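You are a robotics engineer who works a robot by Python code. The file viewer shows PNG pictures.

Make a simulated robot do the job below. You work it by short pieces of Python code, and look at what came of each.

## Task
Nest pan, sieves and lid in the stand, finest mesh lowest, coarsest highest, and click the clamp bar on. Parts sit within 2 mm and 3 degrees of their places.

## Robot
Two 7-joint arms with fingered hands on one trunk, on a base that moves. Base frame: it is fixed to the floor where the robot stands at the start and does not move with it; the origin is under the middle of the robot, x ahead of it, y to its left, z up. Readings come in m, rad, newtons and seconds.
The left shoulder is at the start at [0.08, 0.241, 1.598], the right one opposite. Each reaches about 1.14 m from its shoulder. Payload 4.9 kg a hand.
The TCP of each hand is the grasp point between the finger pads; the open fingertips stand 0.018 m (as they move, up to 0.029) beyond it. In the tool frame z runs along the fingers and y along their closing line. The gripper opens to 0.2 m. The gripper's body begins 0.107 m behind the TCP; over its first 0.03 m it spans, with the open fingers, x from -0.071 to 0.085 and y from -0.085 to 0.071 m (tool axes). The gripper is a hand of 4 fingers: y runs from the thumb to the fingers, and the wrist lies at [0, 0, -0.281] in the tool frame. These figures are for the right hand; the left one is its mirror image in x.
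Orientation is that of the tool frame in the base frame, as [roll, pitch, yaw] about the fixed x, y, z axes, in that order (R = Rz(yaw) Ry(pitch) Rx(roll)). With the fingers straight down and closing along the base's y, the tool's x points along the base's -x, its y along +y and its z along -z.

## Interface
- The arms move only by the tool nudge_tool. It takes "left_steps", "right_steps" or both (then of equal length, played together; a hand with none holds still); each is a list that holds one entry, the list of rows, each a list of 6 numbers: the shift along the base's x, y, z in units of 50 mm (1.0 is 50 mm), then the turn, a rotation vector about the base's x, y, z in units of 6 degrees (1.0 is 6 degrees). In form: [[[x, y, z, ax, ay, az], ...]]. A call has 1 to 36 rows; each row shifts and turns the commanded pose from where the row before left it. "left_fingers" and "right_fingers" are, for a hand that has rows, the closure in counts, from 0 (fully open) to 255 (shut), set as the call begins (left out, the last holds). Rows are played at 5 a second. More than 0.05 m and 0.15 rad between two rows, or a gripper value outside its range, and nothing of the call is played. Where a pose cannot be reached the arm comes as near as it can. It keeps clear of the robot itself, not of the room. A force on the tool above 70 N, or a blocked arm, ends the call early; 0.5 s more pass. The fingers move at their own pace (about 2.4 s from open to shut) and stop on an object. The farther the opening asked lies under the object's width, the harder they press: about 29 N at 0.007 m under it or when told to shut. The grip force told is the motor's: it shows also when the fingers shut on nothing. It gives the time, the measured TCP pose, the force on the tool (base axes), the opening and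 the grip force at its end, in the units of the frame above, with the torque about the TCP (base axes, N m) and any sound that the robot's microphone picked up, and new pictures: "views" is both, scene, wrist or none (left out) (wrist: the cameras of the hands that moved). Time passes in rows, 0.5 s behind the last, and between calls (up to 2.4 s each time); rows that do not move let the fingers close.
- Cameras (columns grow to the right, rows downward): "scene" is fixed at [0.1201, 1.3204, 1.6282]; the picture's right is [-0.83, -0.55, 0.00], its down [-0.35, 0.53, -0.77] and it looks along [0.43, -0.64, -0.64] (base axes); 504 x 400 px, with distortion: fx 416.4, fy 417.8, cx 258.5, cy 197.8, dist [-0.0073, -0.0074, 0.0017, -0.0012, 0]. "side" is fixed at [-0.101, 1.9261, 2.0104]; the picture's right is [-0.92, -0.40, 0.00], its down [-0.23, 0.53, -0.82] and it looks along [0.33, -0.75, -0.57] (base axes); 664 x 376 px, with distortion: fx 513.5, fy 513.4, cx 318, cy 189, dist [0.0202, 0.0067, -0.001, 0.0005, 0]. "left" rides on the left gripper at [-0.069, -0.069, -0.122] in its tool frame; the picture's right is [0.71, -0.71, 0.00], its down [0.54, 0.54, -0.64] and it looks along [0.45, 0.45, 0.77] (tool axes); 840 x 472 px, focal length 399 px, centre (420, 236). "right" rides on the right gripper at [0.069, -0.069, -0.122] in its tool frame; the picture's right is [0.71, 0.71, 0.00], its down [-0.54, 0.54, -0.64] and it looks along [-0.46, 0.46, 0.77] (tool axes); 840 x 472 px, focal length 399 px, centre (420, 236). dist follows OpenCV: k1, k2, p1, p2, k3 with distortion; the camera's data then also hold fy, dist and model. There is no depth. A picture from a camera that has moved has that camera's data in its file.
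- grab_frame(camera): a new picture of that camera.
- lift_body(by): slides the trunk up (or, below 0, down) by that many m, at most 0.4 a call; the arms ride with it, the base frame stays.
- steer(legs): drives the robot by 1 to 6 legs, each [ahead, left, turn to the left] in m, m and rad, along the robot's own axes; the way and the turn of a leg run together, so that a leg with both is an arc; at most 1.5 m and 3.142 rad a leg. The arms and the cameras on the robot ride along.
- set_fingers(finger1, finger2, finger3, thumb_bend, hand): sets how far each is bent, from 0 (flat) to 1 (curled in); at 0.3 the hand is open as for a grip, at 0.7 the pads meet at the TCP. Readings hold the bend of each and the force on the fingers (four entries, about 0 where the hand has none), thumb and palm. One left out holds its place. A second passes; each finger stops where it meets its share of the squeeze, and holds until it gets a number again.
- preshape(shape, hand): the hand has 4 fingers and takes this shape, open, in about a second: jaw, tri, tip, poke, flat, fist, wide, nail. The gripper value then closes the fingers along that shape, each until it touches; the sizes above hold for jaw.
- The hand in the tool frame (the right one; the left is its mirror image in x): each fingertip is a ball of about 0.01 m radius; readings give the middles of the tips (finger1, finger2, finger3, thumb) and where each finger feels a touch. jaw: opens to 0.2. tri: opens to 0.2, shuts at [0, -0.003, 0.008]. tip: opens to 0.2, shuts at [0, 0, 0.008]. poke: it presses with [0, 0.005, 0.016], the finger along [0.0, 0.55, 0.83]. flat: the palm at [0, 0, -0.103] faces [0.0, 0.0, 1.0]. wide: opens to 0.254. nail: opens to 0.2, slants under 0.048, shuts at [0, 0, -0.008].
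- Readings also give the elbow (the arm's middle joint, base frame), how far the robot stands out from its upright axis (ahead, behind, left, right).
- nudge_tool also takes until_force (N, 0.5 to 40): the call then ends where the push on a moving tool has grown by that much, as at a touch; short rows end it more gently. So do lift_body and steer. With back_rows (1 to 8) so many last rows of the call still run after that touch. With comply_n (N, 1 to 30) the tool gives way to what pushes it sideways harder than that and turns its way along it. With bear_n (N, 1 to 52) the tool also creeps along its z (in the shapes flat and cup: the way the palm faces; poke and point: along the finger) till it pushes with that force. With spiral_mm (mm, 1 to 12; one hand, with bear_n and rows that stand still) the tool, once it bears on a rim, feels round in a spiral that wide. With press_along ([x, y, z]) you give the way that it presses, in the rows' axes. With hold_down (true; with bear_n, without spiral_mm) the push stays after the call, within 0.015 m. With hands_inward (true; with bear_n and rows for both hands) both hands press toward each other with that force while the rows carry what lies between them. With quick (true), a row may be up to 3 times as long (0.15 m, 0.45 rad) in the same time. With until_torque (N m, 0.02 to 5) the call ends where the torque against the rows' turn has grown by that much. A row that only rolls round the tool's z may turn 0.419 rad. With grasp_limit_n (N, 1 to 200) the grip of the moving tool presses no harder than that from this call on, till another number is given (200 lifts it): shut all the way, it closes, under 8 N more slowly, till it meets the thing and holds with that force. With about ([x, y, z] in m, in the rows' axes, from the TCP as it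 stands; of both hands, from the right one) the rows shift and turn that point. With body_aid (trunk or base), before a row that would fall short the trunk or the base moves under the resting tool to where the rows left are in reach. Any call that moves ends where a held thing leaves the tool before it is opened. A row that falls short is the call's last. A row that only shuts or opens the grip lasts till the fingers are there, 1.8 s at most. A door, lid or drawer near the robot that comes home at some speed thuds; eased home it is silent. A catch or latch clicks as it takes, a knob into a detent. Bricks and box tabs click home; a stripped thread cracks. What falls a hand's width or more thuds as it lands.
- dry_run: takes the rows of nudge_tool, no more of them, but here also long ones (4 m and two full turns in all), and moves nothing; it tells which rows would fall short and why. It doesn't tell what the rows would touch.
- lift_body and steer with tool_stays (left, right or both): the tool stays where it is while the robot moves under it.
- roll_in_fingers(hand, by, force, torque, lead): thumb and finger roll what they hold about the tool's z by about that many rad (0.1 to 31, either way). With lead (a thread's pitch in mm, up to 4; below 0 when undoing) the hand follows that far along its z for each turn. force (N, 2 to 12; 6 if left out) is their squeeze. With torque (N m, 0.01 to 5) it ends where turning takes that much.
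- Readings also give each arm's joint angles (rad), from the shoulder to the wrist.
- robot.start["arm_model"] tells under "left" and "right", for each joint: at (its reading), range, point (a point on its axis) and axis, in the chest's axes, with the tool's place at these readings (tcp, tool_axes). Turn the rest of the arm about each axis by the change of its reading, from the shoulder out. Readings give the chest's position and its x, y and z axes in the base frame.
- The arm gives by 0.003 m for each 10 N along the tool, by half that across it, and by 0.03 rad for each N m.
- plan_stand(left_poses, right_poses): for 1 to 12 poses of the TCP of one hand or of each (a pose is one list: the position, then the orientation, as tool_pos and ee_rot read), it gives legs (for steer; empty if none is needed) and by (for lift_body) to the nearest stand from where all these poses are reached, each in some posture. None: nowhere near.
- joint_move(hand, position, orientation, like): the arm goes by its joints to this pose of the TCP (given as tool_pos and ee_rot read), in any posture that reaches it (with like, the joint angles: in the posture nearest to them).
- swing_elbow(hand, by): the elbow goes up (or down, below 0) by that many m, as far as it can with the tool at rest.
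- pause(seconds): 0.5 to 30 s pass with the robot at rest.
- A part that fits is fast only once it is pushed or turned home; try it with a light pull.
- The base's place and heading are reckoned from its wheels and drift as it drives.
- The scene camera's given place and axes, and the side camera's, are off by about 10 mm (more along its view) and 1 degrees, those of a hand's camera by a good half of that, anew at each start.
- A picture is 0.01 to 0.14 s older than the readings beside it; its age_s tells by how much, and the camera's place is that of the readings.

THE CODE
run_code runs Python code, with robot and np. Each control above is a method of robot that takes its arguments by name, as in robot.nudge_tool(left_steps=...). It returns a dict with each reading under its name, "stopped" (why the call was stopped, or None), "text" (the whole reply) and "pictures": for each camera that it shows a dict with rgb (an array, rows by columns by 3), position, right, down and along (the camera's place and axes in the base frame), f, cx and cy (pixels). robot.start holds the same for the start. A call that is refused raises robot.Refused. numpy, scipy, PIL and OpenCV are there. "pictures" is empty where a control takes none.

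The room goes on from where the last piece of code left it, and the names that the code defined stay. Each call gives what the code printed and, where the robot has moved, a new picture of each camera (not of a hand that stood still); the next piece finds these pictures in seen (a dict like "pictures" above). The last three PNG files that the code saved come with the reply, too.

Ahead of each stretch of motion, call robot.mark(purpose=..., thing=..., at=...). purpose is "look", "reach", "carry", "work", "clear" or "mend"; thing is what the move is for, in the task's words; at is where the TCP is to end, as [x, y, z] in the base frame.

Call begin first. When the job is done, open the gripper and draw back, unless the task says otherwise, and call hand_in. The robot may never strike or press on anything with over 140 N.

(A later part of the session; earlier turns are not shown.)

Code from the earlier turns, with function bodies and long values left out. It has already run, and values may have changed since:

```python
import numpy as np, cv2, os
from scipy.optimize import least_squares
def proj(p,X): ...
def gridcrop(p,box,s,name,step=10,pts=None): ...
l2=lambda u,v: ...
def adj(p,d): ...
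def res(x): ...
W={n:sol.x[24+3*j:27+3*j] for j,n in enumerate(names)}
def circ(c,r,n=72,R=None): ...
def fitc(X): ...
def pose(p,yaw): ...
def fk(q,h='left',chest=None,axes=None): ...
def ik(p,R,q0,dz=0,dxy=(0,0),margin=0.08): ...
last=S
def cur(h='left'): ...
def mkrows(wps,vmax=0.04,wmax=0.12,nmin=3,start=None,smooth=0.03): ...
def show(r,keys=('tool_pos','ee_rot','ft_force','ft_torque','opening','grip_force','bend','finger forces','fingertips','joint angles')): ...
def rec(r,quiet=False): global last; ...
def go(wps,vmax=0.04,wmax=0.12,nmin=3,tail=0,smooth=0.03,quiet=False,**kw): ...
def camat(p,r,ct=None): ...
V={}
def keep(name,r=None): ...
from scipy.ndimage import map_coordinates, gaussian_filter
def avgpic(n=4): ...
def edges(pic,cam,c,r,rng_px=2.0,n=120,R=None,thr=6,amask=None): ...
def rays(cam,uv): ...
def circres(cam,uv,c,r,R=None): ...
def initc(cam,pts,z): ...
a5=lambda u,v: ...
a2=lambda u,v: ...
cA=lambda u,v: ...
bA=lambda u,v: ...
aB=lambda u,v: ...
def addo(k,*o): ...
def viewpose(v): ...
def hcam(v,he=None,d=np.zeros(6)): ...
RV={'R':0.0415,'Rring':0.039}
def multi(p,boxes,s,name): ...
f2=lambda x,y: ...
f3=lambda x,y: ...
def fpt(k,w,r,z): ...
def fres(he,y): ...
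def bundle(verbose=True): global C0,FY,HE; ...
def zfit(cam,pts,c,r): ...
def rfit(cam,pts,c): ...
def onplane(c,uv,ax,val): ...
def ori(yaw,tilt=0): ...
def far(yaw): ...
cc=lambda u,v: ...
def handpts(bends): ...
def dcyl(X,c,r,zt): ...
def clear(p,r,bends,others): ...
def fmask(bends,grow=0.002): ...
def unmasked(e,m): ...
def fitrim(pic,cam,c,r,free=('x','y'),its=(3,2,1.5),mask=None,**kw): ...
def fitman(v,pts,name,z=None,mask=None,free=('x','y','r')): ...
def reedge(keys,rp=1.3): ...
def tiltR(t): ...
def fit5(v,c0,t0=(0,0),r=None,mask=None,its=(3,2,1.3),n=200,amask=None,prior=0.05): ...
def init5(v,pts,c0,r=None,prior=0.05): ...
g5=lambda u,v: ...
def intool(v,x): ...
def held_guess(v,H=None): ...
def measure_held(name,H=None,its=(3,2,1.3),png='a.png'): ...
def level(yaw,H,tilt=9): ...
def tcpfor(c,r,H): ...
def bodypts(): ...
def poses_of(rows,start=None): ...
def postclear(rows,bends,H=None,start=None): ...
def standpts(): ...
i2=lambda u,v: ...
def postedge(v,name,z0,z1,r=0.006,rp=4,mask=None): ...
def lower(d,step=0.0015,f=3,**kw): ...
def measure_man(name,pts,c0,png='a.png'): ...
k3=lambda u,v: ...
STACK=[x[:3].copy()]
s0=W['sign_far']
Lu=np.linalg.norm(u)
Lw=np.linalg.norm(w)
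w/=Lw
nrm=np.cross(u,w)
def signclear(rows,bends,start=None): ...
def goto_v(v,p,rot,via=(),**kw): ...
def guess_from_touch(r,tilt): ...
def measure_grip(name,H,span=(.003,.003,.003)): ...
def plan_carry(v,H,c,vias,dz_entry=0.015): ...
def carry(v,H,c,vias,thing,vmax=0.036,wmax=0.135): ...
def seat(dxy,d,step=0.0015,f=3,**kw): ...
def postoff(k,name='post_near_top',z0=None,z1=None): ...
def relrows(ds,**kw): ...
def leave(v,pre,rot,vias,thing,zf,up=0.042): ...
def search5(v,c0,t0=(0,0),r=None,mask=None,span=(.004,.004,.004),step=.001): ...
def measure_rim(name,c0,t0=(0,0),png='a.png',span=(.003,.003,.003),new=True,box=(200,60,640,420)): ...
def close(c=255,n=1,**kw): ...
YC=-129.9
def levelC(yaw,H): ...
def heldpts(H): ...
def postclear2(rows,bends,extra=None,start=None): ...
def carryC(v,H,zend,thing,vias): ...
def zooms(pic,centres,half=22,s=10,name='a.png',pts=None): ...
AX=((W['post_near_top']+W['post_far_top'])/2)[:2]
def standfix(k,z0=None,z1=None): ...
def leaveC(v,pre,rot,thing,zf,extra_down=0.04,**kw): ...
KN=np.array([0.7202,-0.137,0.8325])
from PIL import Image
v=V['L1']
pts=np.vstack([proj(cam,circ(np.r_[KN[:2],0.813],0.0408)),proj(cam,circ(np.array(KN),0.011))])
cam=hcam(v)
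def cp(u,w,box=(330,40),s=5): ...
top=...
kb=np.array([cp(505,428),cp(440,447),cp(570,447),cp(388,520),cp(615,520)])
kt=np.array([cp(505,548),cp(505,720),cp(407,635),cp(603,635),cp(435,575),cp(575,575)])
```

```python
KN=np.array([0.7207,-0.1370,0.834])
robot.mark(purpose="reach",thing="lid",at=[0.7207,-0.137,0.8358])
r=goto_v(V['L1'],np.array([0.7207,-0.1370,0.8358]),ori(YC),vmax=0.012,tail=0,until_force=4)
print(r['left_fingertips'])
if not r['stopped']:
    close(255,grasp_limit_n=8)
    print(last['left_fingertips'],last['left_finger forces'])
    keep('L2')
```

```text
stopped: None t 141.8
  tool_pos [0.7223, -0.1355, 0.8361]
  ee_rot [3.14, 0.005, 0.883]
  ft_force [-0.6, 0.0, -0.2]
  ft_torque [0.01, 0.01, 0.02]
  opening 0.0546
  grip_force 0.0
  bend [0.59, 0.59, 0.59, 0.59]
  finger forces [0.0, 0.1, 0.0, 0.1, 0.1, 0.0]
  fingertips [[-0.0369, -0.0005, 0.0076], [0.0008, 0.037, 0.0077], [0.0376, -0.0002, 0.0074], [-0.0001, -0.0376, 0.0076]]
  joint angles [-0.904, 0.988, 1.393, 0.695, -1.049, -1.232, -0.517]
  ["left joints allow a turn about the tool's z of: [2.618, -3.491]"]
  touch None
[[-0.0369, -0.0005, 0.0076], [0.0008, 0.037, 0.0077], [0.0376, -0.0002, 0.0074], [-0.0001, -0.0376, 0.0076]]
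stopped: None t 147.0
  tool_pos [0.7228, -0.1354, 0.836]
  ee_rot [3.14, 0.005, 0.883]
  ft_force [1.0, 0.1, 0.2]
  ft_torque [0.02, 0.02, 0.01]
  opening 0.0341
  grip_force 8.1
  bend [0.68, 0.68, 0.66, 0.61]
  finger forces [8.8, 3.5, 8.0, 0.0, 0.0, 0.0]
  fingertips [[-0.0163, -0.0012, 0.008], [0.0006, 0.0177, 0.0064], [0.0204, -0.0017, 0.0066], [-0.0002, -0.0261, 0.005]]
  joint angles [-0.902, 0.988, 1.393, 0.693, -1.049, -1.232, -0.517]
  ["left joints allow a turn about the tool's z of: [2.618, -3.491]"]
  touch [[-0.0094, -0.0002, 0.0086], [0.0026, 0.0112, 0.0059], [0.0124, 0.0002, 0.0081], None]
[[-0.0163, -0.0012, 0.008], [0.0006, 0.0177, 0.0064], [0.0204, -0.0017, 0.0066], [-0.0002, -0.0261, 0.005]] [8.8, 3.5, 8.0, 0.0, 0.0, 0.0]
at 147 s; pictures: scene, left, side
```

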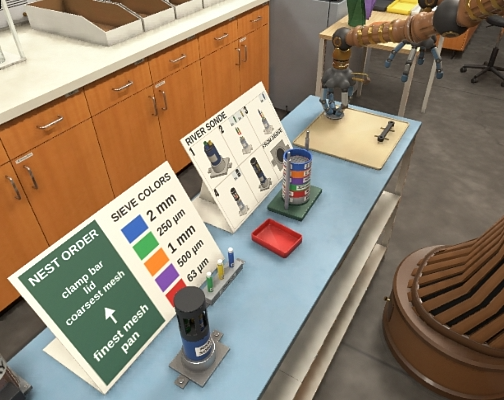

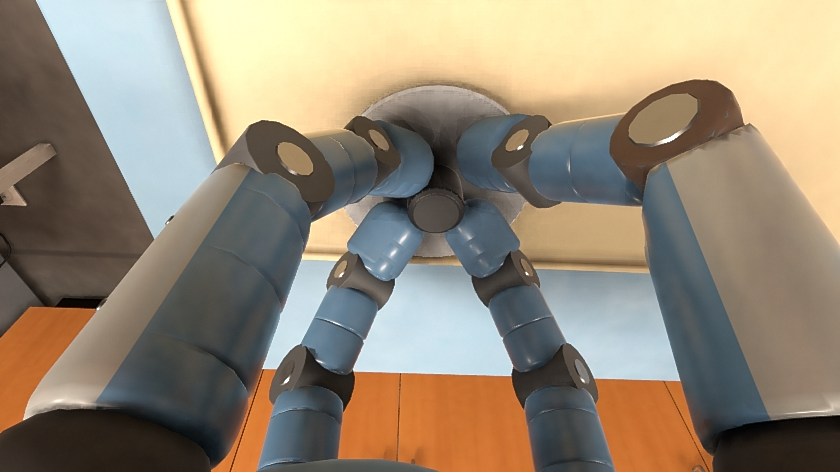

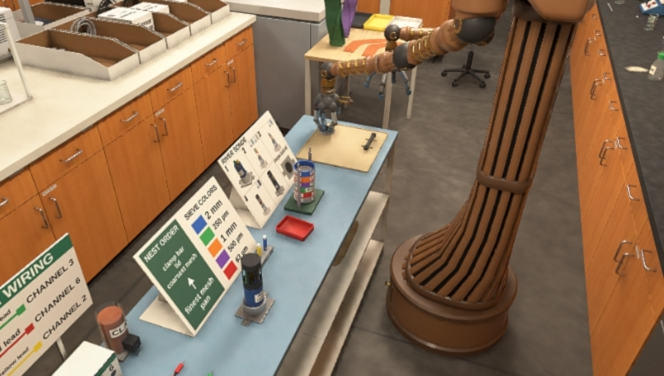

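```python
print(last['text'])
v=V['L2']; v['pic']=avgpic(4); cam=hcam(v); print(viewpose(v)[0])
pts=np.vstack([proj(cam,circ(np.r_[KN[:2],0.8145],0.0400)),proj(cam,circ(np.array(KN),0.0086))])
gridcrop(v['pic'],(325,70,545,285),5,'a.png',pts=pts)
```

```text
time_s: 147.0
left_tool_pos: [0.7228, -0.1354, 0.836]
left_ee_rot: [3.14, 0.005, 0.883]
left_ft_force: [1.0, 0.1, 0.2]
left_mean force: [-0.11, -0.04, 0.14]
left_ft_torque: [0.02, 0.02, 0.01]
left_opening: 0.0341
left_grip_force: 8.1
left_shape: jaw
left_bend: [0.68, 0.68, 0.66, 0.61]
left_finger forces: [8.8, 3.5, 8.0, 0.0, 0.0, 0.0]
left_fingertips: [[-0.0163, -0.0012, 0.008], [0.0006, 0.0177, 0.0064], [0.0204, -0.0017, 0.0066], [-0.0002, -0.0261, 0.005]]
left_touch: [[-0.0094, -0.0002, 0.0086], [0.0026, 0.0112, 0.0059], [0.0124, 0.0002, 0.0081], -]
left_joint angles: [-0.902, 0.988, 1.393, 0.693, -1.049, -1.232, -0.517]
left_elbow: [0.3486, -0.0274, 1.2714]
right_tool_pos: [0.531, -0.4777, 0.9306]
right_ee_rot: [3.139, -0.002, -3.141]
right_ft_force: [0.2, -0.7, -0.4]
right_mean force: [-0.02, 0.02, 0.06]
right_ft_torque: [0.03, -0.02, -0.01]
right_opening: 0.1999
right_grip_force: 0.0
right_shape: jaw
right_bend: [0.3, 0.3, 0.3, 0.3]
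right_finger forces: [0.0, 0.1, 0.1, 0.0, 0.0, 0.0]
right_fingertips: [[0.109, 0.0, 0.0079], [0.0004, 0.1087, 0.0087], [-0.1095, -0.0007, 0.0076], [0.0007, -0.1101, 0.0081]]
right_joint angles: [1.552, 0.902, -1.763, 1.845, 0.878, -1.593, -1.22]
right_elbow: [0.1266, -0.5868, 1.2297]
left joints allow a turn about the tool's z of: [2.618, -3.491]
trunk travel left (down, up): [-0.532, 0.308]
robot x, y, heading: [0.0015, -0.0054, 0.002]
stands out: [0.794, 0.3, 0.346, 0.68]
chest position: [0.0052, -0.0045, 1.514]
chest axes: [[1.0, 0.0, -0.0038], [0.0, 1.0, 0.0031], [0.0038, -0.0031, 1.0]]
[ 0.7225 -0.1351  0.8354]
at 149 s; pictures: a.png
```

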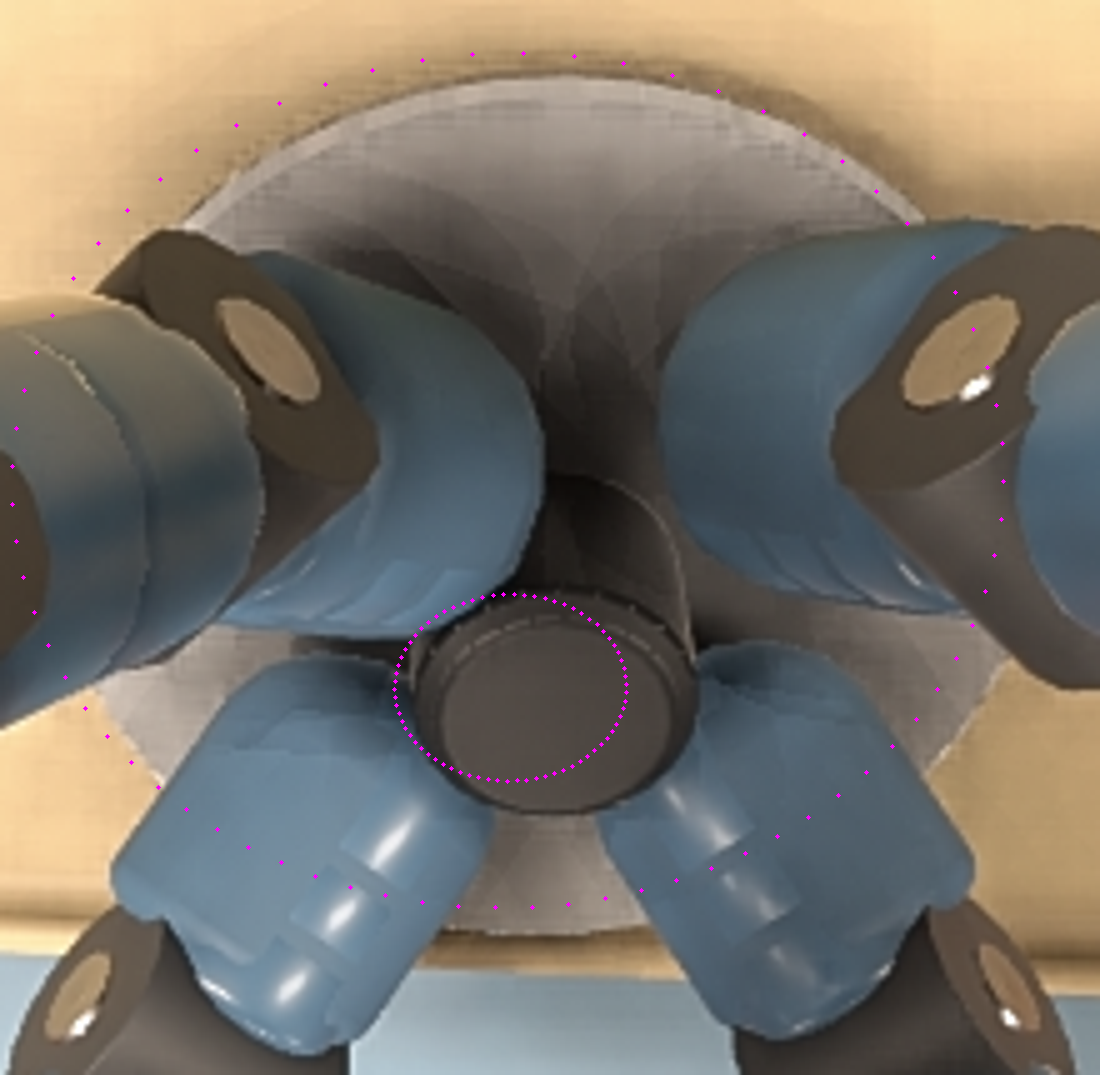

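```python
close(255,grasp_limit_n=12)
print(last['left_fingertips'],last['left_finger forces'])
```

```text
stopped: None t 152.1
  tool_pos [0.7228, -0.1354, 0.8361]
  ee_rot [3.14, 0.005, 0.883]
  ft_force [-0.2, -0.1, 0.3]
  ft_torque [0.05, -0.03, 0.0]
  opening 0.0347
  grip_force 11.6
  bend [0.68, 0.68, 0.66, 0.61]
  finger forces [12.5, 5.9, 12.2, 0.0, 0.0, 0.1]
  fingertips [[-0.0158, -0.0029, 0.0065], [-0.0002, 0.0173, 0.0045], [0.0205, -0.0024, 0.007], [-0.0002, -0.0241, 0.003]]
  joint angles [-0.902, 0.988, 1.393, 0.693, -1.049, -1.232, -0.517]
  ["left joints allow a turn about the tool's z of: [2.618, -3.491]"]
  touch [[-0.01, -0.0008, 0.0092], [0.0016, 0.0097, 0.0045], [0.0145, -0.0007, 0.0079], None]
[[-0.0158, -0.0029, 0.0065], [-0.0002, 0.0173, 0.0045], [0.0205, -0.0024, 0.007], [-0.0002, -0.0241, 0.003]] [12.5, 5.9, 12.2, 0.0, 0.0, 0.1]
at 152 s; pictures: scene, side
```

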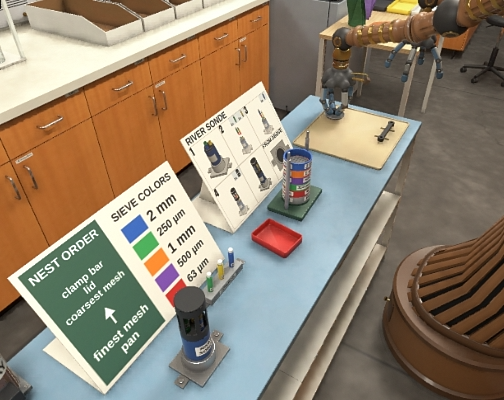

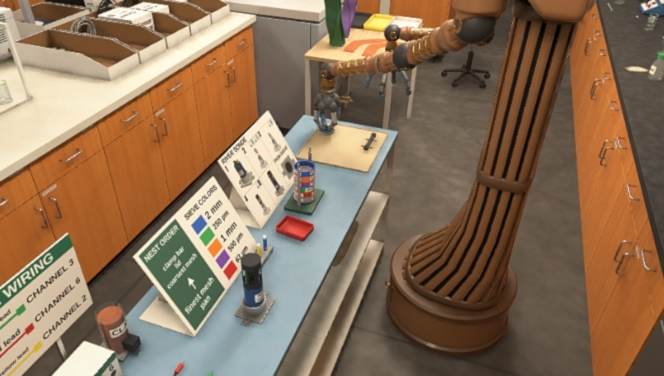

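```python
print(RV, list(V.keys()))
print(STACK)
v=keep('L3'); v['pic']=avgpic(4)
gridcrop(v['pic'],(325,70,545,285),5,'a.png')
# which older views show the lid?
for k,vv in V.items():
    try:
        c=hcam(vv); d=np.r_[KN[:2],0.814]-c['position']
        if d@c['along']<0.05: continue
        u=proj(c,np.r_[KN[:2],0.814])[0]
        if 30<u[0]<810 and 30<u[1]<440 and np.linalg.norm(d)<0.45: print(k,u.round(),np.linalg.norm(d).round(3),c['position'].round(3))
    except Exception as e: print(k,e)
```

```text
{'R': np.float64(0.04089108879687552), 'Rring': np.float64(0.03804326042811143)} ['A', 'B', '0', 'B2', 'C', 'D', 'E', 'F', 'G', 'H', 'I', 'J', 'K', 'L', 'M', 'N', 'O', 'P', 'Q', 'R', 'S', 'T', 'U', 'T2', 'U2', 'U3', 'U4', 'U5', 'W1', 'W2', 'W3', 'W4', 'X1', 'Y1', 'Y2', 'Y3', 'Y4', 'Y5', 'Y6', 'Y7', 'Z1', 'Z2', 'Z3', 'Z4', 'Z5', 'Z6', 'B1', 'B3', 'B4', 'B5', 'B6', 'B7', 'L1', 'L2']
[array([0.5845, 0.4268, 0.8461]), array([0.5864, 0.4274, 0.8695]), array([0.5845, 0.4278, 0.8934]), array([0.5861, 0.4268, 0.9179]), array([0.5856, 0.4285, 0.9419]), array([0.5852, 0.4267, 0.9652])]
B [87. 40.] 0.287 [ 0.543 -0.165  1.037]
B2 [87. 40.] 0.287 [ 0.543 -0.165  1.037]
C [38. 39.] 0.244 [ 0.541 -0.161  0.977]
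D [604. 315.] 0.299 [0.579 0.071 0.975]
E [618. 361.] 0.28 [0.58  0.07  0.939]
F [617. 362.] 0.28 [0.58  0.07  0.939]
G [618. 362.] 0.28 [0.58  0.07  0.939]
H [569. 299.] 0.326 [0.563 0.083 0.995]
M [381. 377.] 0.379 [0.72  0.209 0.969]
N [372. 414.] 0.366 [0.721 0.207 0.939]
O [373. 414.] 0.366 [0.721 0.207 0.939]
P [373. 414.] 0.366 [0.721 0.207 0.939]
U [208. 245.] 0.279 [ 0.541 -0.281  0.971]
U2 [179. 284.] 0.261 [ 0.54  -0.278  0.939]
U3 [179. 284.] 0.261 [ 0.54  -0.278  0.939]
U4 [179. 284.] 0.261 [ 0.54  -0.278  0.939]
U5 [179. 284.] 0.261 [ 0.54  -0.278  0.939]
Y1 [ 99. 288.] 0.336 [0.507 0.051 0.993]
Y2 [ 61. 340.] 0.319 [0.505 0.052 0.953]
Y3 [ 61. 339.] 0.319 [0.505 0.052 0.953]
Z1 [226. 150.] 0.219 [ 0.617 -0.055  0.989]
Z2 [197. 191.] 0.191 [ 0.619 -0.054  0.952]
Z3 [198. 191.] 0.191 [ 0.618 -0.054  0.952]
B1 [161. 379.] 0.41 [0.399 0.047 0.989]
B3 [135. 425.] 0.398 [0.397 0.048 0.952]
B4 [135. 424.] 0.397 [0.397 0.048 0.952]
L1 [430. 146.] 0.195 [ 0.63  -0.151  0.986]
L2 [426. 179.] 0.165 [ 0.633 -0.149  0.953]
L3 [426. 179.] 0.165 [ 0.633 -0.149  0.953]
at 154 s; pictures: a.png
```

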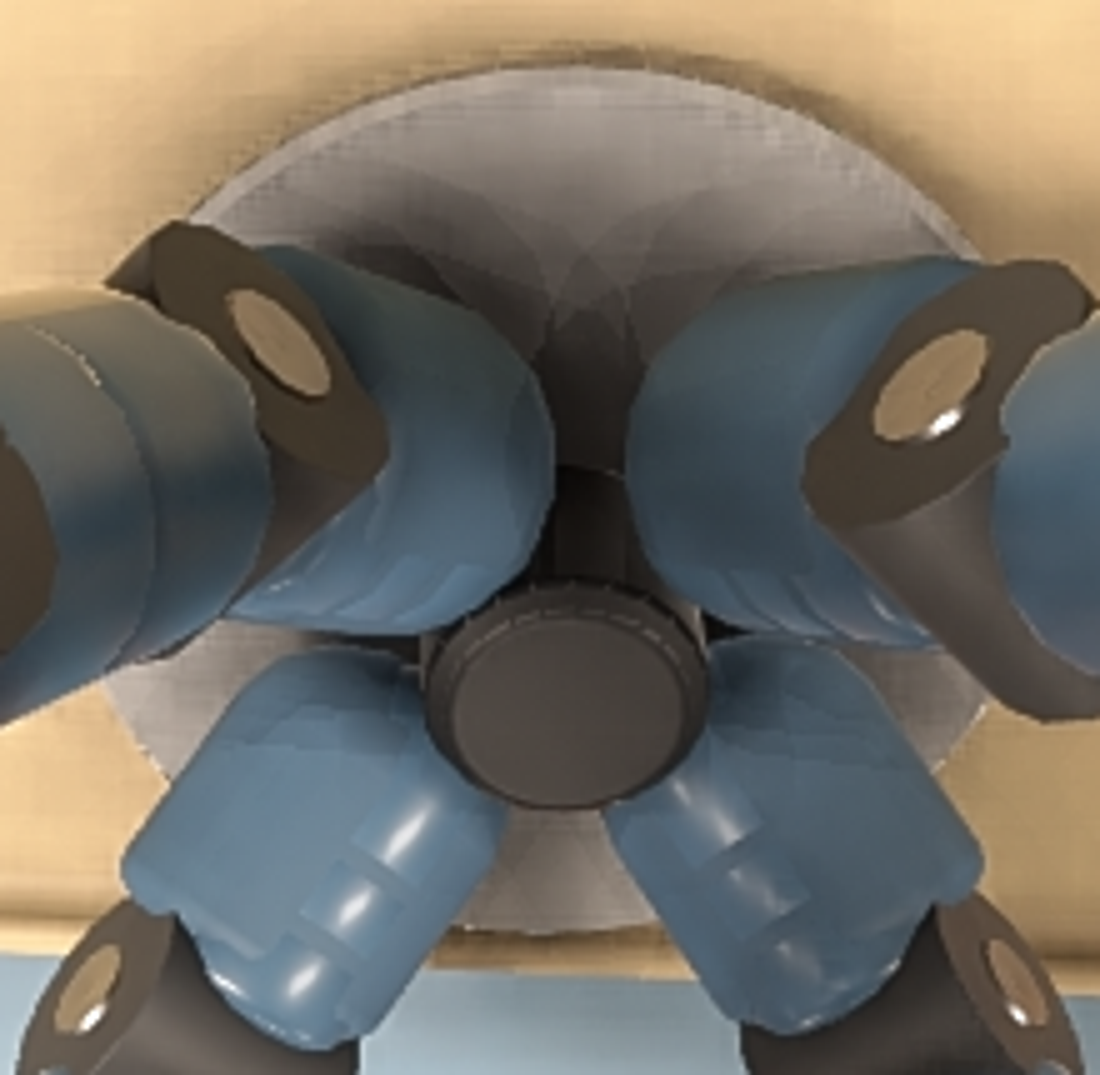

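```python
ks=['L1','Z1','Z2','U','U2','D','E','M','N','Y1','H']
tiles=[]
for k in ks:
    vv=V[k]; c=hcam(vv); P=proj(c,circ(np.r_[0.7207,-0.137,0.814],0.0405)); u=P.mean(0); h=int(max(np.ptp(P[:,0]),np.ptp(P[:,1]))/2+14)
    im=Image.fromarray(vv['pic']['rgb']).crop((int(u[0])-h,int(u[1])-h,int(u[0])+h,int(u[1])+h)).resize((400,400),Image.BICUBIC)
    a=np.array(im); cv2.putText(a,k,(5,25),0,0.9,(255,0,0),2); tiles.append(a)
tiles.append(np.zeros_like(tiles[0]))
Image.fromarray(np.vstack([np.hstack(tiles[i:i+4]) for i in (0,4,8)])).save('a.png')
```

```text
at 154 s; pictures: a.png
```

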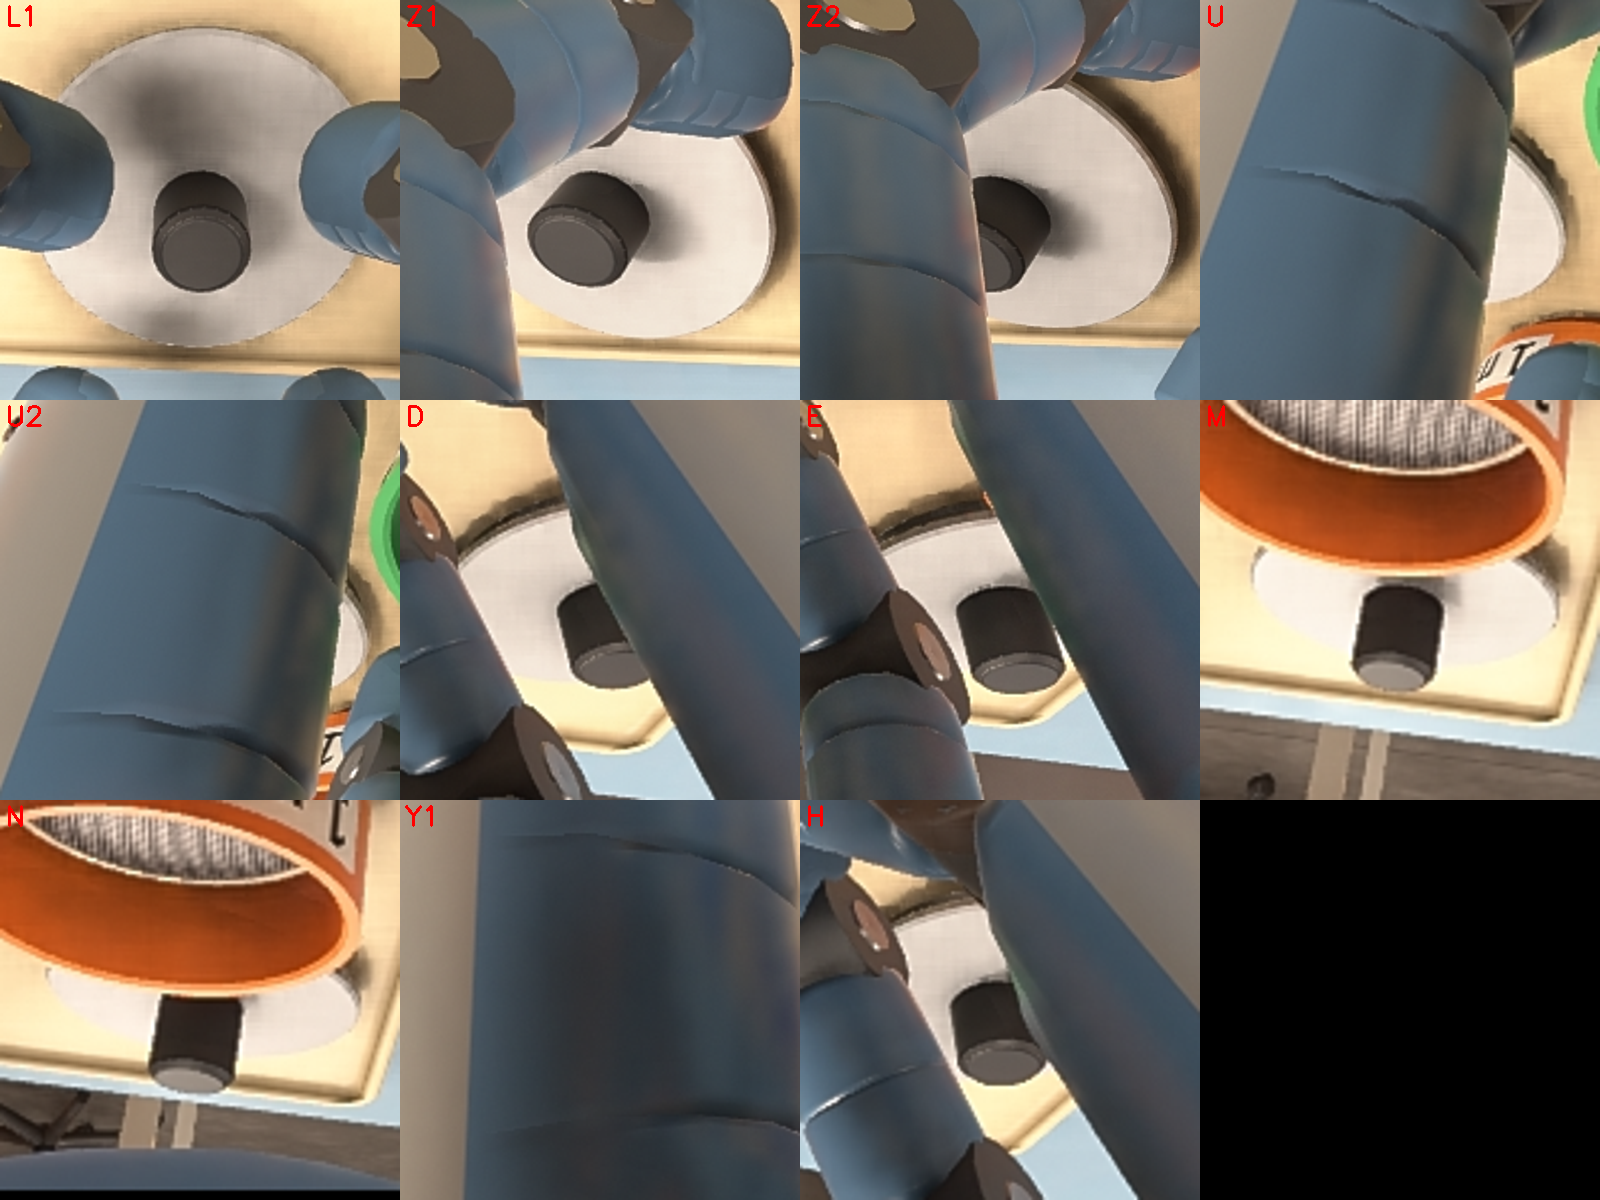

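```python
from scipy.spatial import ConvexHull
def hullpoly(cam,c,R3,prof,n=96):
    P=np.vstack([proj(cam,circ(np.array(c)+R3[:,2]*dz,r,n,R3)) for dz,r in prof]); h=ConvexHull(P); return P[h.vertices],h.equations
def hulldist(eq,uv): return (uv@eq[:,:2].T+eq[:,2]).max(1)
def hulledges(pic,poly,rng=2.0,step=1.5,thr=8,mask=None):
    img=gaussian_filter(pic['rgb'].astype(float),(0.6,0.6,0)); Q=np.vstack([poly,poly[:1]]); L=np.r_[0,np.cumsum(np.linalg.norm(np.diff(Q,axis=0),axis=1))]
    ss=np.arange(0,L[-1],step); uv=np.c_[np.interp(ss,L,Q[:,0]),np.interp(ss,L,Q[:,1])]
    t=np.roll(uv,-1,0)-np.roll(uv,1,0); t/=np.linalg.norm(t,axis=1)[:,None]; nn=np.c_[t[:,1],-t[:,0]]; s=np.arange(-rng-.5,rng+.51,.1); out=[]
    for i in range(len(uv)):
        if not(4<uv[i,0]<836 and 4<uv[i,1]<468): continue
        if mask is not None and mask[int(uv[i,1]),int(uv[i,0])]: continue
        pr=0
        for o in(-1,0,1):
            q=uv[i]+o*t[i]+s[:,None]*nn[i]; pr=pr+np.stack([map_coordinates(img[...,k],[q[:,1]-.5,q[:,0]-.5],order=1) for k in range(3)],1)/3
        g=np.linalg.norm(pr[10:]-pr[:-10],axis=1); j=g.argmax()
        if g[j]>thr and 0<j<len(g)-1: out.append(uv[i]+s[5+j]*nn[i])
    return np.array(out).reshape(-1,2)
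def lidprof(s):  # s: R,t,rk,h1,h2,r2
    return [(0,s[0]),(-s[1],s[0])],[(0,s[2]),(s[3],s[2]),(s[4],s[5])]
ks=['L1','Z1','Z2','D','E','M','N','H']; I3=np.eye(3)
x0=np.r_[0.7207,-0.137,0.814, 0.0402,0.002,0.011,0.0175,0.020,0.0086]; dv=np.zeros((len(ks),6))
ms={k:fmask(V[k]['r']['left_bend'],0.0) for k in ks}
for k in ('M','N'):
    im=V[k]['pic']['rgb'].astype(int); ms[k]=ms[k]|(cv2.dilate(((im[...,0]-im[...,2]>110)).astype(np.uint8),np.ones((5,5),np.uint8))>0)
for k in ks: V[k]['vp']=viewpose(V[k])
for rng in (3,2,1.5,1.3):
    E={}
    for i,k in enumerate(ks):
        c=hcam(V[k],d=dv[i]); E[k]=[hulledges(V[k]['pic'],hullpoly(c,x0[:3],I3,p)[0],rng,mask=ms[k]) for p in lidprof(x0[3:])]
    def f(y):
        x=y[:9]; d=y[9:].reshape(-1,6); o=[]
        for i,k in enumerate(ks):
            c=hcam(V[k],d=d[i])
            for p,e in zip(lidprof(x[3:]),E[k]):
                if len(e): o.append(np.arcsinh(hulldist(hullpoly(c,x[:3],I3,p,48)[1],e)/0.5)*0.4)
            o.append(np.r_[d[i,:3]/0.0006,d[i,3:]/0.002])
        o.append([(x[8]/x[5]-0.79)*100])
        return np.concatenate(o)
    s=least_squares(f,np.r_[x0,dv.ravel()],x_scale=0.001,diff_step=None,max_nfev=12); x0=s.x[:9]; dv=s.x[9:].reshape(-1,6); print(x0,s.cost)
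C=np.linalg.inv(s.jac.T@s.jac); print(np.sqrt(np.diag(C))[:9]*1000); print((dv*1000).round(1))
tiles=[]
for i,k in enumerate(ks):
    c=hcam(V[k],d=dv[i]); P=[hullpoly(c,x0[:3],I3,p)[0] for p in lidprof(x0[3:])]; u=P[0].mean(0).astype(int); h=int(np.ptp(P[0],axis=0).max()/2+14)
    a=np.array(Image.fromarray(V[k]['pic']['rgb']).crop((u[0]-h,u[1]-h,u[0]+h,u[1]+h)).resize((400,400),Image.BICUBIC))
    for p in P:
        for q in (p-(u-h))*200/h: cv2.circle(a,(int(q[0]),int(q[1])),1,(255,0,255),-1)
    tiles.append(a)
Image.fromarray(np.vstack([np.hstack(tiles[i:i+4]) for i in (0,4)])).save('a.png')
```

```text
[ 0.7207 -0.1372  0.8142  0.0399  0.0024  0.0107  0.0179  0.0195  0.0084] 82.1354966362602
[ 0.7207 -0.1372  0.8141  0.0399  0.0024  0.0107  0.0178  0.0194  0.0085] 54.39084676439413
[ 0.7207 -0.1372  0.814   0.0399  0.0023  0.0107  0.0179  0.0196  0.0085] 48.48396948157422
[ 0.7207 -0.1372  0.814   0.0399  0.0023  0.0107  0.0179  0.0196  0.0085] 43.341067899172245
[0.3416 0.3992 0.4433 0.1473 0.2487 0.0757 0.2558 0.2211 0.1225]
[[ 0.7  0.1 -0.9  0.2 -0.2 -0. ]
 [-0.5  0.1  0.4 -0.4 -0.4 -0.6]
 [ 0.2 -0.4 -0.   0.4  0.6  0.1]
 [-0.2 -0.  -0.1 -0.3  0.2 -0.3]
 [-0.4 -0.  -0.2  0.1  0.2 -0.5]
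 [-0.1  0.   0.3 -0.9  0.2 -0.4]
 [-0.  -0.   0.4 -1.5 -0.1 -0.1]
 [ 0.5  0.2  0.1  0.2 -0.3  0.9]]
at 154 s; pictures: a.png
```

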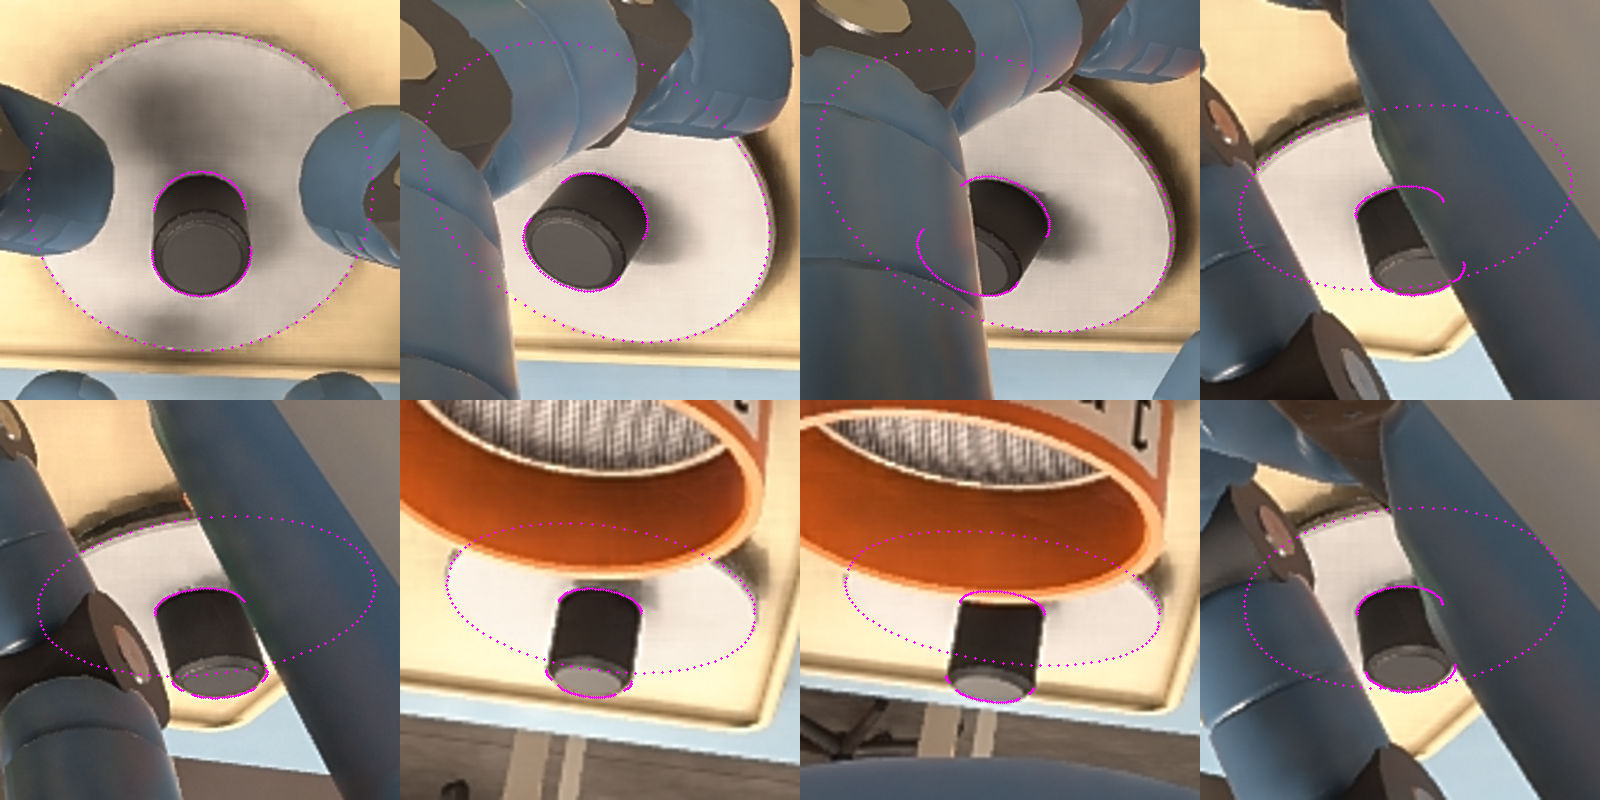

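```python
LS=x0[3:].copy(); LS[0]=0.0400
def bluemask(pic):
    im=gaussian_filter(pic['rgb'].astype(float),(1,1,0)); return (im[...,2]-im[...,0]>8)
FM=None
def fitlid(name,c0,t0=(0,0),its=(4,2.5,1.5,1.2),png='a.png',box=(325,70,545,285),prior=0.05):
    v=V[name]; cam=hcam(v); x=np.r_[c0,t0].astype(float); m=FM
    for rng in its:
        R3=tiltR(x[3:]); pd=lidprof(LS)[0]
        e1=hulledges(v['pic'],hullpoly(cam,x[:3],R3,pd)[0],rng,mask=m,step=1.0,thr=6)
        e2=edges(v['pic'],cam,x[:3]+R3[:,2]*LS[4],LS[5],min(rng,1.8),n=60,R=R3,thr=3)
        def f(y):
            R3=tiltR(y[3:]); return np.r_[hulldist(hullpoly(cam,y[:3],R3,pd)[1],e1),circres(cam,e2,y[:3]+R3[:,2]*LS[4],LS[5],R3),y[3:]/prior*0.3]
        s=least_squares(f,x,loss='cauchy',f_scale=0.4,x_scale=[.001]*3+[.01]*2); x=s.x
    g=np.abs(s.fun[:-2])<0.7; e=np.vstack([e1,e2]); h=intool(v,x)
    print('lid',x[:3],'tilt',np.degrees(x[3:]).round(2),g.sum(),len(g),s.fun[:-2][g].std().round(2),'in tool',h)
    if png: gridcrop(v['pic'],box,5,png,pts=e[g])
    return h,x
# finger mask for this grip, drawn by hand from the picture (crop coordinates)
def polym(polys,box=(325,70),s=5):
    m=np.zeros((472,840),np.uint8)
    for p in polys: cv2.fillPoly(m,[np.array([[box[0]+u/s,box[1]+w/s] for u,w in p]).round().astype(np.int32)],1)
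    return cv2.dilate(m,np.ones((5,5),np.uint8))>0
FM=polym([[(-200,300),(110,280),(170,215),(290,245),(540,400),(550,540),(420,640),(220,625),(-200,800)],
          [(1300,250),(960,255),(700,300),(630,420),(680,600),(930,650),(1020,715),(1300,730)],
          [(120,860),(270,660),(420,660),(505,820),(340,1050),(0,1100)],
          [(600,810),(710,645),(850,660),(985,860),(1100,1100),(770,1040)]])
HL,x=fitlid('L3',[0.7228,-0.1335,0.814])
```

```text
lid [ 0.7214 -0.1327  0.8165] tilt [ 0.   -0.43] 276 289 0.29 in tool (array([ 0.0013, -0.0024,  0.019 ]), array([-0.0083, -0.0027, -1.    ]))
at 154 s; pictures: a.png
```

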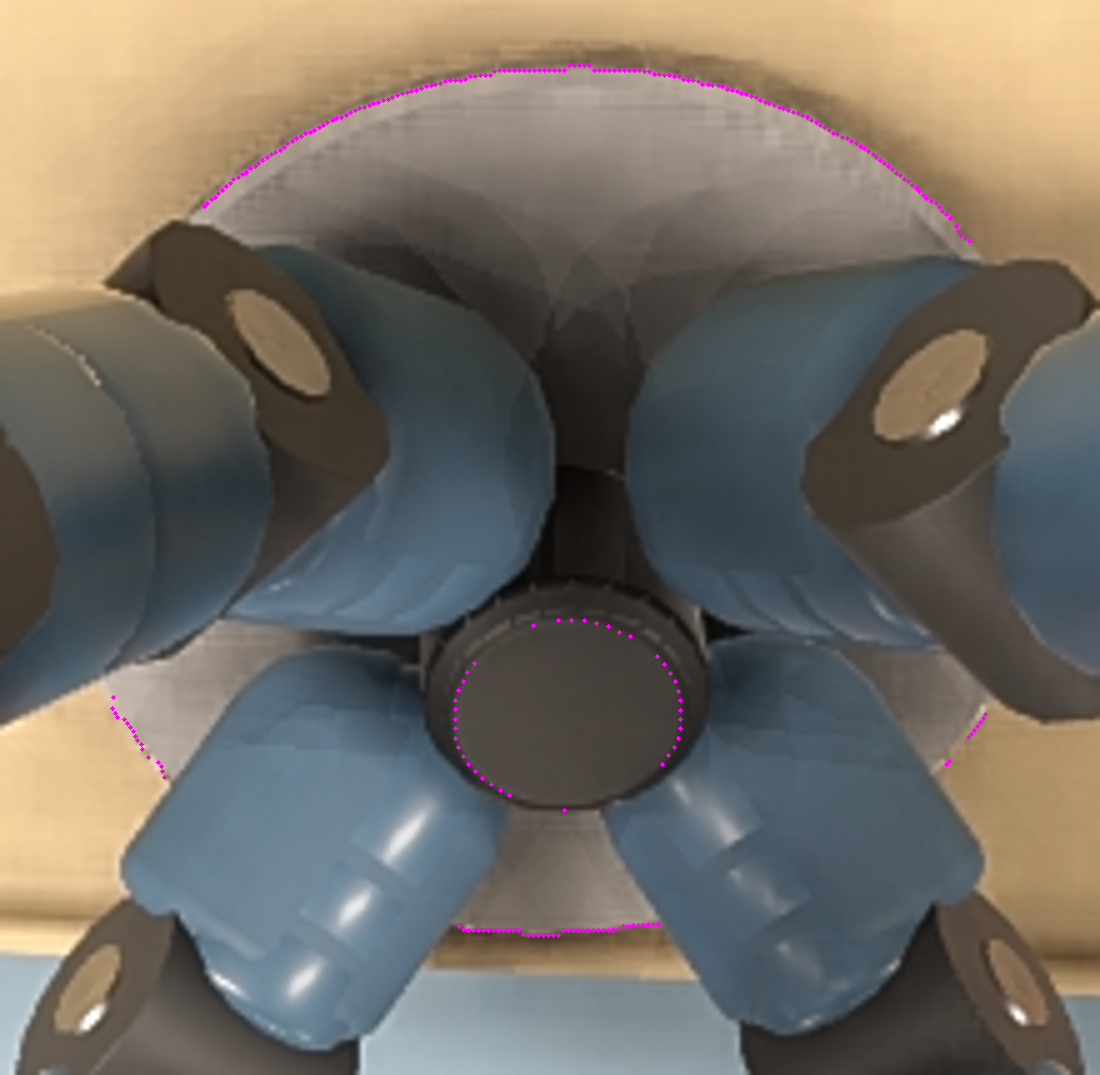

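```python
FM3=FM.copy()
FM=FM3|polym([[(1300,215),(930,215),(760,240),(660,350),(680,600),(1300,730)]])
h2,x2=fitlid('L2',[0.7228,-0.1335,0.814],png=None)
FM=FM3
v=V['L3']; st=viewpose(v); rs=levelC(YC,HL)
top=tcpfor(np.r_[AX,1.040],rs,HL); end=tcpfor(np.r_[AX,0.979],rs,HL)
wp=[(st[0]+[0,0,0.04],None),((0.66,0.10,1.0),rs),(top+[0.005,-0.15,-0.002],rs),(top,rs),(end,rs)]
rows=mkrows(wp,0.036,0.12,start=st,smooth=0.018)
hp=np.vstack([np.c_[circ(HL[0]+[0,0,dz],0.041,24),np.zeros(24)] for dz in (0,0.009)]+[np.r_[HL[0]+[0,0,.009],0]])
print(len(rows),postclear2(rows,last['left_bend'],hp,start=st),signclear(rows,last['left_bend'],start=st))
print(robot.dry_run(left_steps=[rows])['text'])
```

```text
lid [ 0.7223 -0.1333  0.8161] tilt [ 0.24 -0.2 ] 261 268 0.25 in tool (array([ 0.0013, -0.0013,  0.0194]), array([-0.0089,  0.0031, -1.    ]))
Traceback (most recent call last):
  File "code90", line 10, in <module>
    print(len(rows),postclear2(rows,last['left_bend'],hp,start=st),signclear(rows,last['left_bend'],start=st))
                                                                   ~~~~~~~~~^^^^^^^^^^^^^^^^^^^^^^^^^^^^^^^^^
  File "code41", line 15, in signclear
    X=p+r.apply(B[:,:3])-s0; a=X@u; b=X@w
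                               ~^~
ValueError: matmul: Input operand 1 has a mismatch in its core dimension 0, with gufunc signature (n?,k),(k,m?)->(n?,m?) (size 2 is different from 3)
at 154 s; pictures: none, as the robot has not moved
```

```python
print(s0,w,nrm,Lu,Lw)
print({k:np.round(W[k],3) for k in W})
```

```text
[0.6857 0.2307 0.7991] [0.5237 0.0318 0.8513] [ 0.8495  0.0559 -0.5247] 0.4207638717286179 0.3019813290323772
{'tab_back': array([ 0.901, -0.263,  0.799]), 'tab_front': array([ 0.412, -0.306,  0.799]), 'tray_fb': array([ 0.775, -0.217,  0.806]), 'tray_ff': array([ 0.444, -0.234,  0.806]), 'tray_nf': array([0.425, 0.125, 0.806]), 'tray_nb': array([0.756, 0.146, 0.806]), 'knob': array([ 0.722, -0.135,  0.833]), 'eye_far': array([ 0.496, -0.171,  0.825]), 'eye_near': array([ 0.489, -0.043,  0.825]), 'green': array([ 0.606, -0.157,  0.834]), 'post_near_top': array([0.58 , 0.492, 1.013]), 'post_near_base': array([0.58 , 0.492, 0.815]), 'post_far_base': array([0.591, 0.364, 0.815]), 'ring': array([0.585, 0.428, 0.82 ]), 'base_nf': array([0.524, 0.501, 0.812]), 'base_ff': array([0.537, 0.346, 0.812]), 'base_nb': array([0.634, 0.512, 0.812]), 'blue': array([0.487, 0.061, 0.834]), 'purple': array([0.595, 0.066, 0.834]), 'pan': array([ 0.605, -0.037,  0.834]), 'orange': array([ 0.708, -0.041,  0.834]), 'vb': array([0.581, 0.764, 0.878]), 'vy': array([0.579, 0.809, 0.878]), 'vg': array([0.577, 0.854, 0.878]), 'sign1': array([0.658, 0.652, 0.8  ]), 'r1': array([0.597, 0.563, 0.82 ]), 'r2': array([0.602, 0.642, 0.82 ]), 'r3': array([0.488, 0.652, 0.819]), 'r4': array([0.482, 0.572, 0.82 ]), 'sign_top': array([0.817, 0.653, 1.057]), 'sign2_top': array([0.771, 0.748, 1.062]), 'sign_far': array([0.686, 0.231, 0.799]), 'f1': array([0.707, 0.556, 1.05 ]), 'f2': array([0.594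, 0.666, 1.049]), 'f3': array([0.481, 0.554, 1.049]), 'f4': array([0.594, 0.444, 1.051]), 'post_far_top': array([0.591, 0.364, 1.013]), 'post_near_sh': array([0.58 , 0.492, 0.989]), 'post_far_sh': array([0.591, 0.364, 0.989]), 'sign2b': array([0.621, 0.742, 0.799]), 'screw': array([0.582, 0.73 , 0.8  ]), 'base_fb': array([0.648, 0.355, 0.813]), 'red': array([0.703, 0.071, 0.834]), 'pan2': array([ 0.562, -0.065,  0.834]), 'gs': array([0.584, 0.428, 0.893])}
at 154 s; pictures: none, as the robot has not moved
```

```python
su=np.cross(w,nrm); su*=np.sign(su[1]); print(su, s0+su*Lu)
SG=dict(s0=s0.copy(),u=su,w=w.copy(),n=nrm.copy(),Lu=Lu,Lw=Lw)
def signclear(rows,bends,start=None):
    B=np.vstack([bodypts(),handpts(bends)]); best=(9,)
    for p,r in poses_of(rows,start):
        X=p+r.apply(B[:,:3])-SG['s0']; a=X@SG['u']; b=X@SG['w']
        d=np.sqrt((a-np.clip(a,0,SG['Lu']))**2+(b-np.clip(b,0,SG['Lw']))**2+(X@SG['n'])**2)-B[:,3]
        if d.min()<best[0]: best=(round(d.min(),4),p.round(3),B[d.argmin()].round(3))
    return best
HL=(np.array([0.0018,-0.0020,0.0196]),np.array([-0.006,0,-1.]))
v=V['L3']; st=viewpose(v); rs=levelC(YC,HL)
top=tcpfor(np.r_[AX,1.040],rs,HL); end=tcpfor(np.r_[AX,0.978],rs,HL)
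wp=[(st[0]+[0,0,0.04],None),((0.63,0.12,1.0),rs),(top+[0.003,-0.15,-0.002],rs),(top,rs),(end,rs)]
rows=mkrows(wp,0.036,0.12,start=st,smooth=0.018)
hp=np.vstack([np.c_[circ(HL[0]+[0,0,dz],0.041,24),np.zeros(24)] for dz in (0,0.009)]+[np.r_[HL[0]+[0,0,.009],0]])
pc=postclear2(rows,last['left_bend'],hp,start=st); sg=signclear(rows,last['left_bend'],start=st); print(len(rows),pc,sg)
t=robot.dry_run(left_steps=[rows])['text']; print(t)
```

```text
[-0.0643  0.9979  0.0023] [0.6586 0.6506 0.8001]
23 (0.0121, 'post_far_top', array([0.586, 0.419, 1.049]), array([-0.027,  0.027,  0.029,  0.   ])) (np.float64(0.141), array([0.632, 0.115, 0.997]), array([ 0.064,  0.   , -0.045,  0.015]))
every row is in reach
left fingertips at the last pose, as now bent (base frame): [[0.571, 0.414, 0.991], [0.597, 0.413, 0.993], [0.595, 0.441, 0.991], [0.566, 0.439, 0.995]]
at 157 s; pictures: scene, side
```

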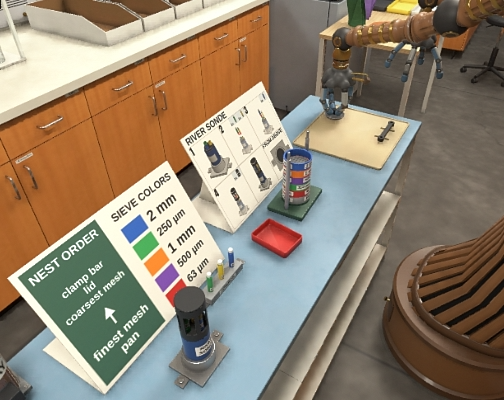

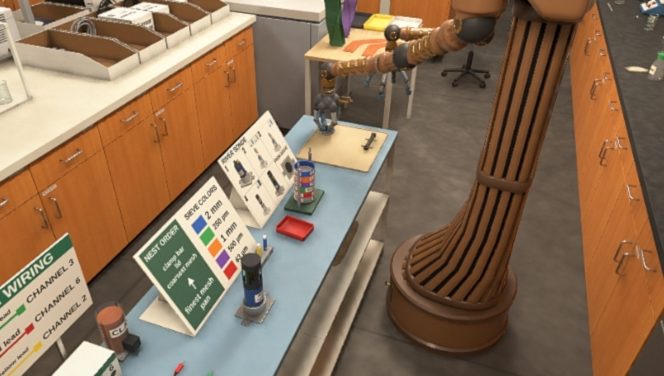

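```python
robot.mark(purpose="carry",thing="lid",at=[0.5854,0.428,0.988])
r=rec(robot.nudge_tool(left_steps=[rows+[[0.]*6]])); print(r.get('left_touch'))
v=keep('L4'); v['pic']=avgpic(4)
c0,t0=held_guess(v,HL); print(c0)
H4,x4=fitlid('L4',c0,t0,box=(310,50,560,300))
d=standfix('L4'); print('stand shift',d,'err',x4[:2]-AX-d)
```

```text
stopped: None t 161.7
  tool_pos [0.5836, 0.4249, 0.9971]
  ee_rot [-3.137, 0.007, 0.872]
  ft_force [1.0, 1.1, -0.5]
  ft_torque [0.02, 0.0, -0.02]
  opening 0.0338
  grip_force 11.9
  bend [0.68, 0.69, 0.66, 0.62]
  finger forces [11.4, 6.2, 11.8, 0.0, 0.0, 0.1]
  fingertips [[-0.0145, -0.003, 0.0072], [0.0, 0.0166, 0.0052], [0.0205, -0.0024, 0.007], [0.0, -0.0234, 0.0027]]
  joint angles [-0.635, 1.011, 1.663, 1.854, -1.009, -1.648, -1.923]
  ["left joints allow a turn about the tool's z of: [1.396, -5.061]"]
[[-0.0089, -0.001, 0.0082], [0.0007, 0.0087, 0.0048], [0.0137, -0.0017, 0.0083], None]
[0.5828 0.4278 0.978 ]
lid [0.5815 0.4275 0.979 ] tilt [-0.29 -1.07] 258 291 0.25 in tool (array([ 0.0008, -0.0028,  0.0187]), array([-0.014 , -0.0219, -0.9997]))
  post_near_top 6 z 0.83 0.87 off mm -0.23 0.04
  post_far_top 12 z 0.83 0.91 off mm -0.42 0.07
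stand shift [-0.0001 -0.0004] err [-0.0038 -0.    ]
at 162 s; pictures: scene, left, side, a.png
```

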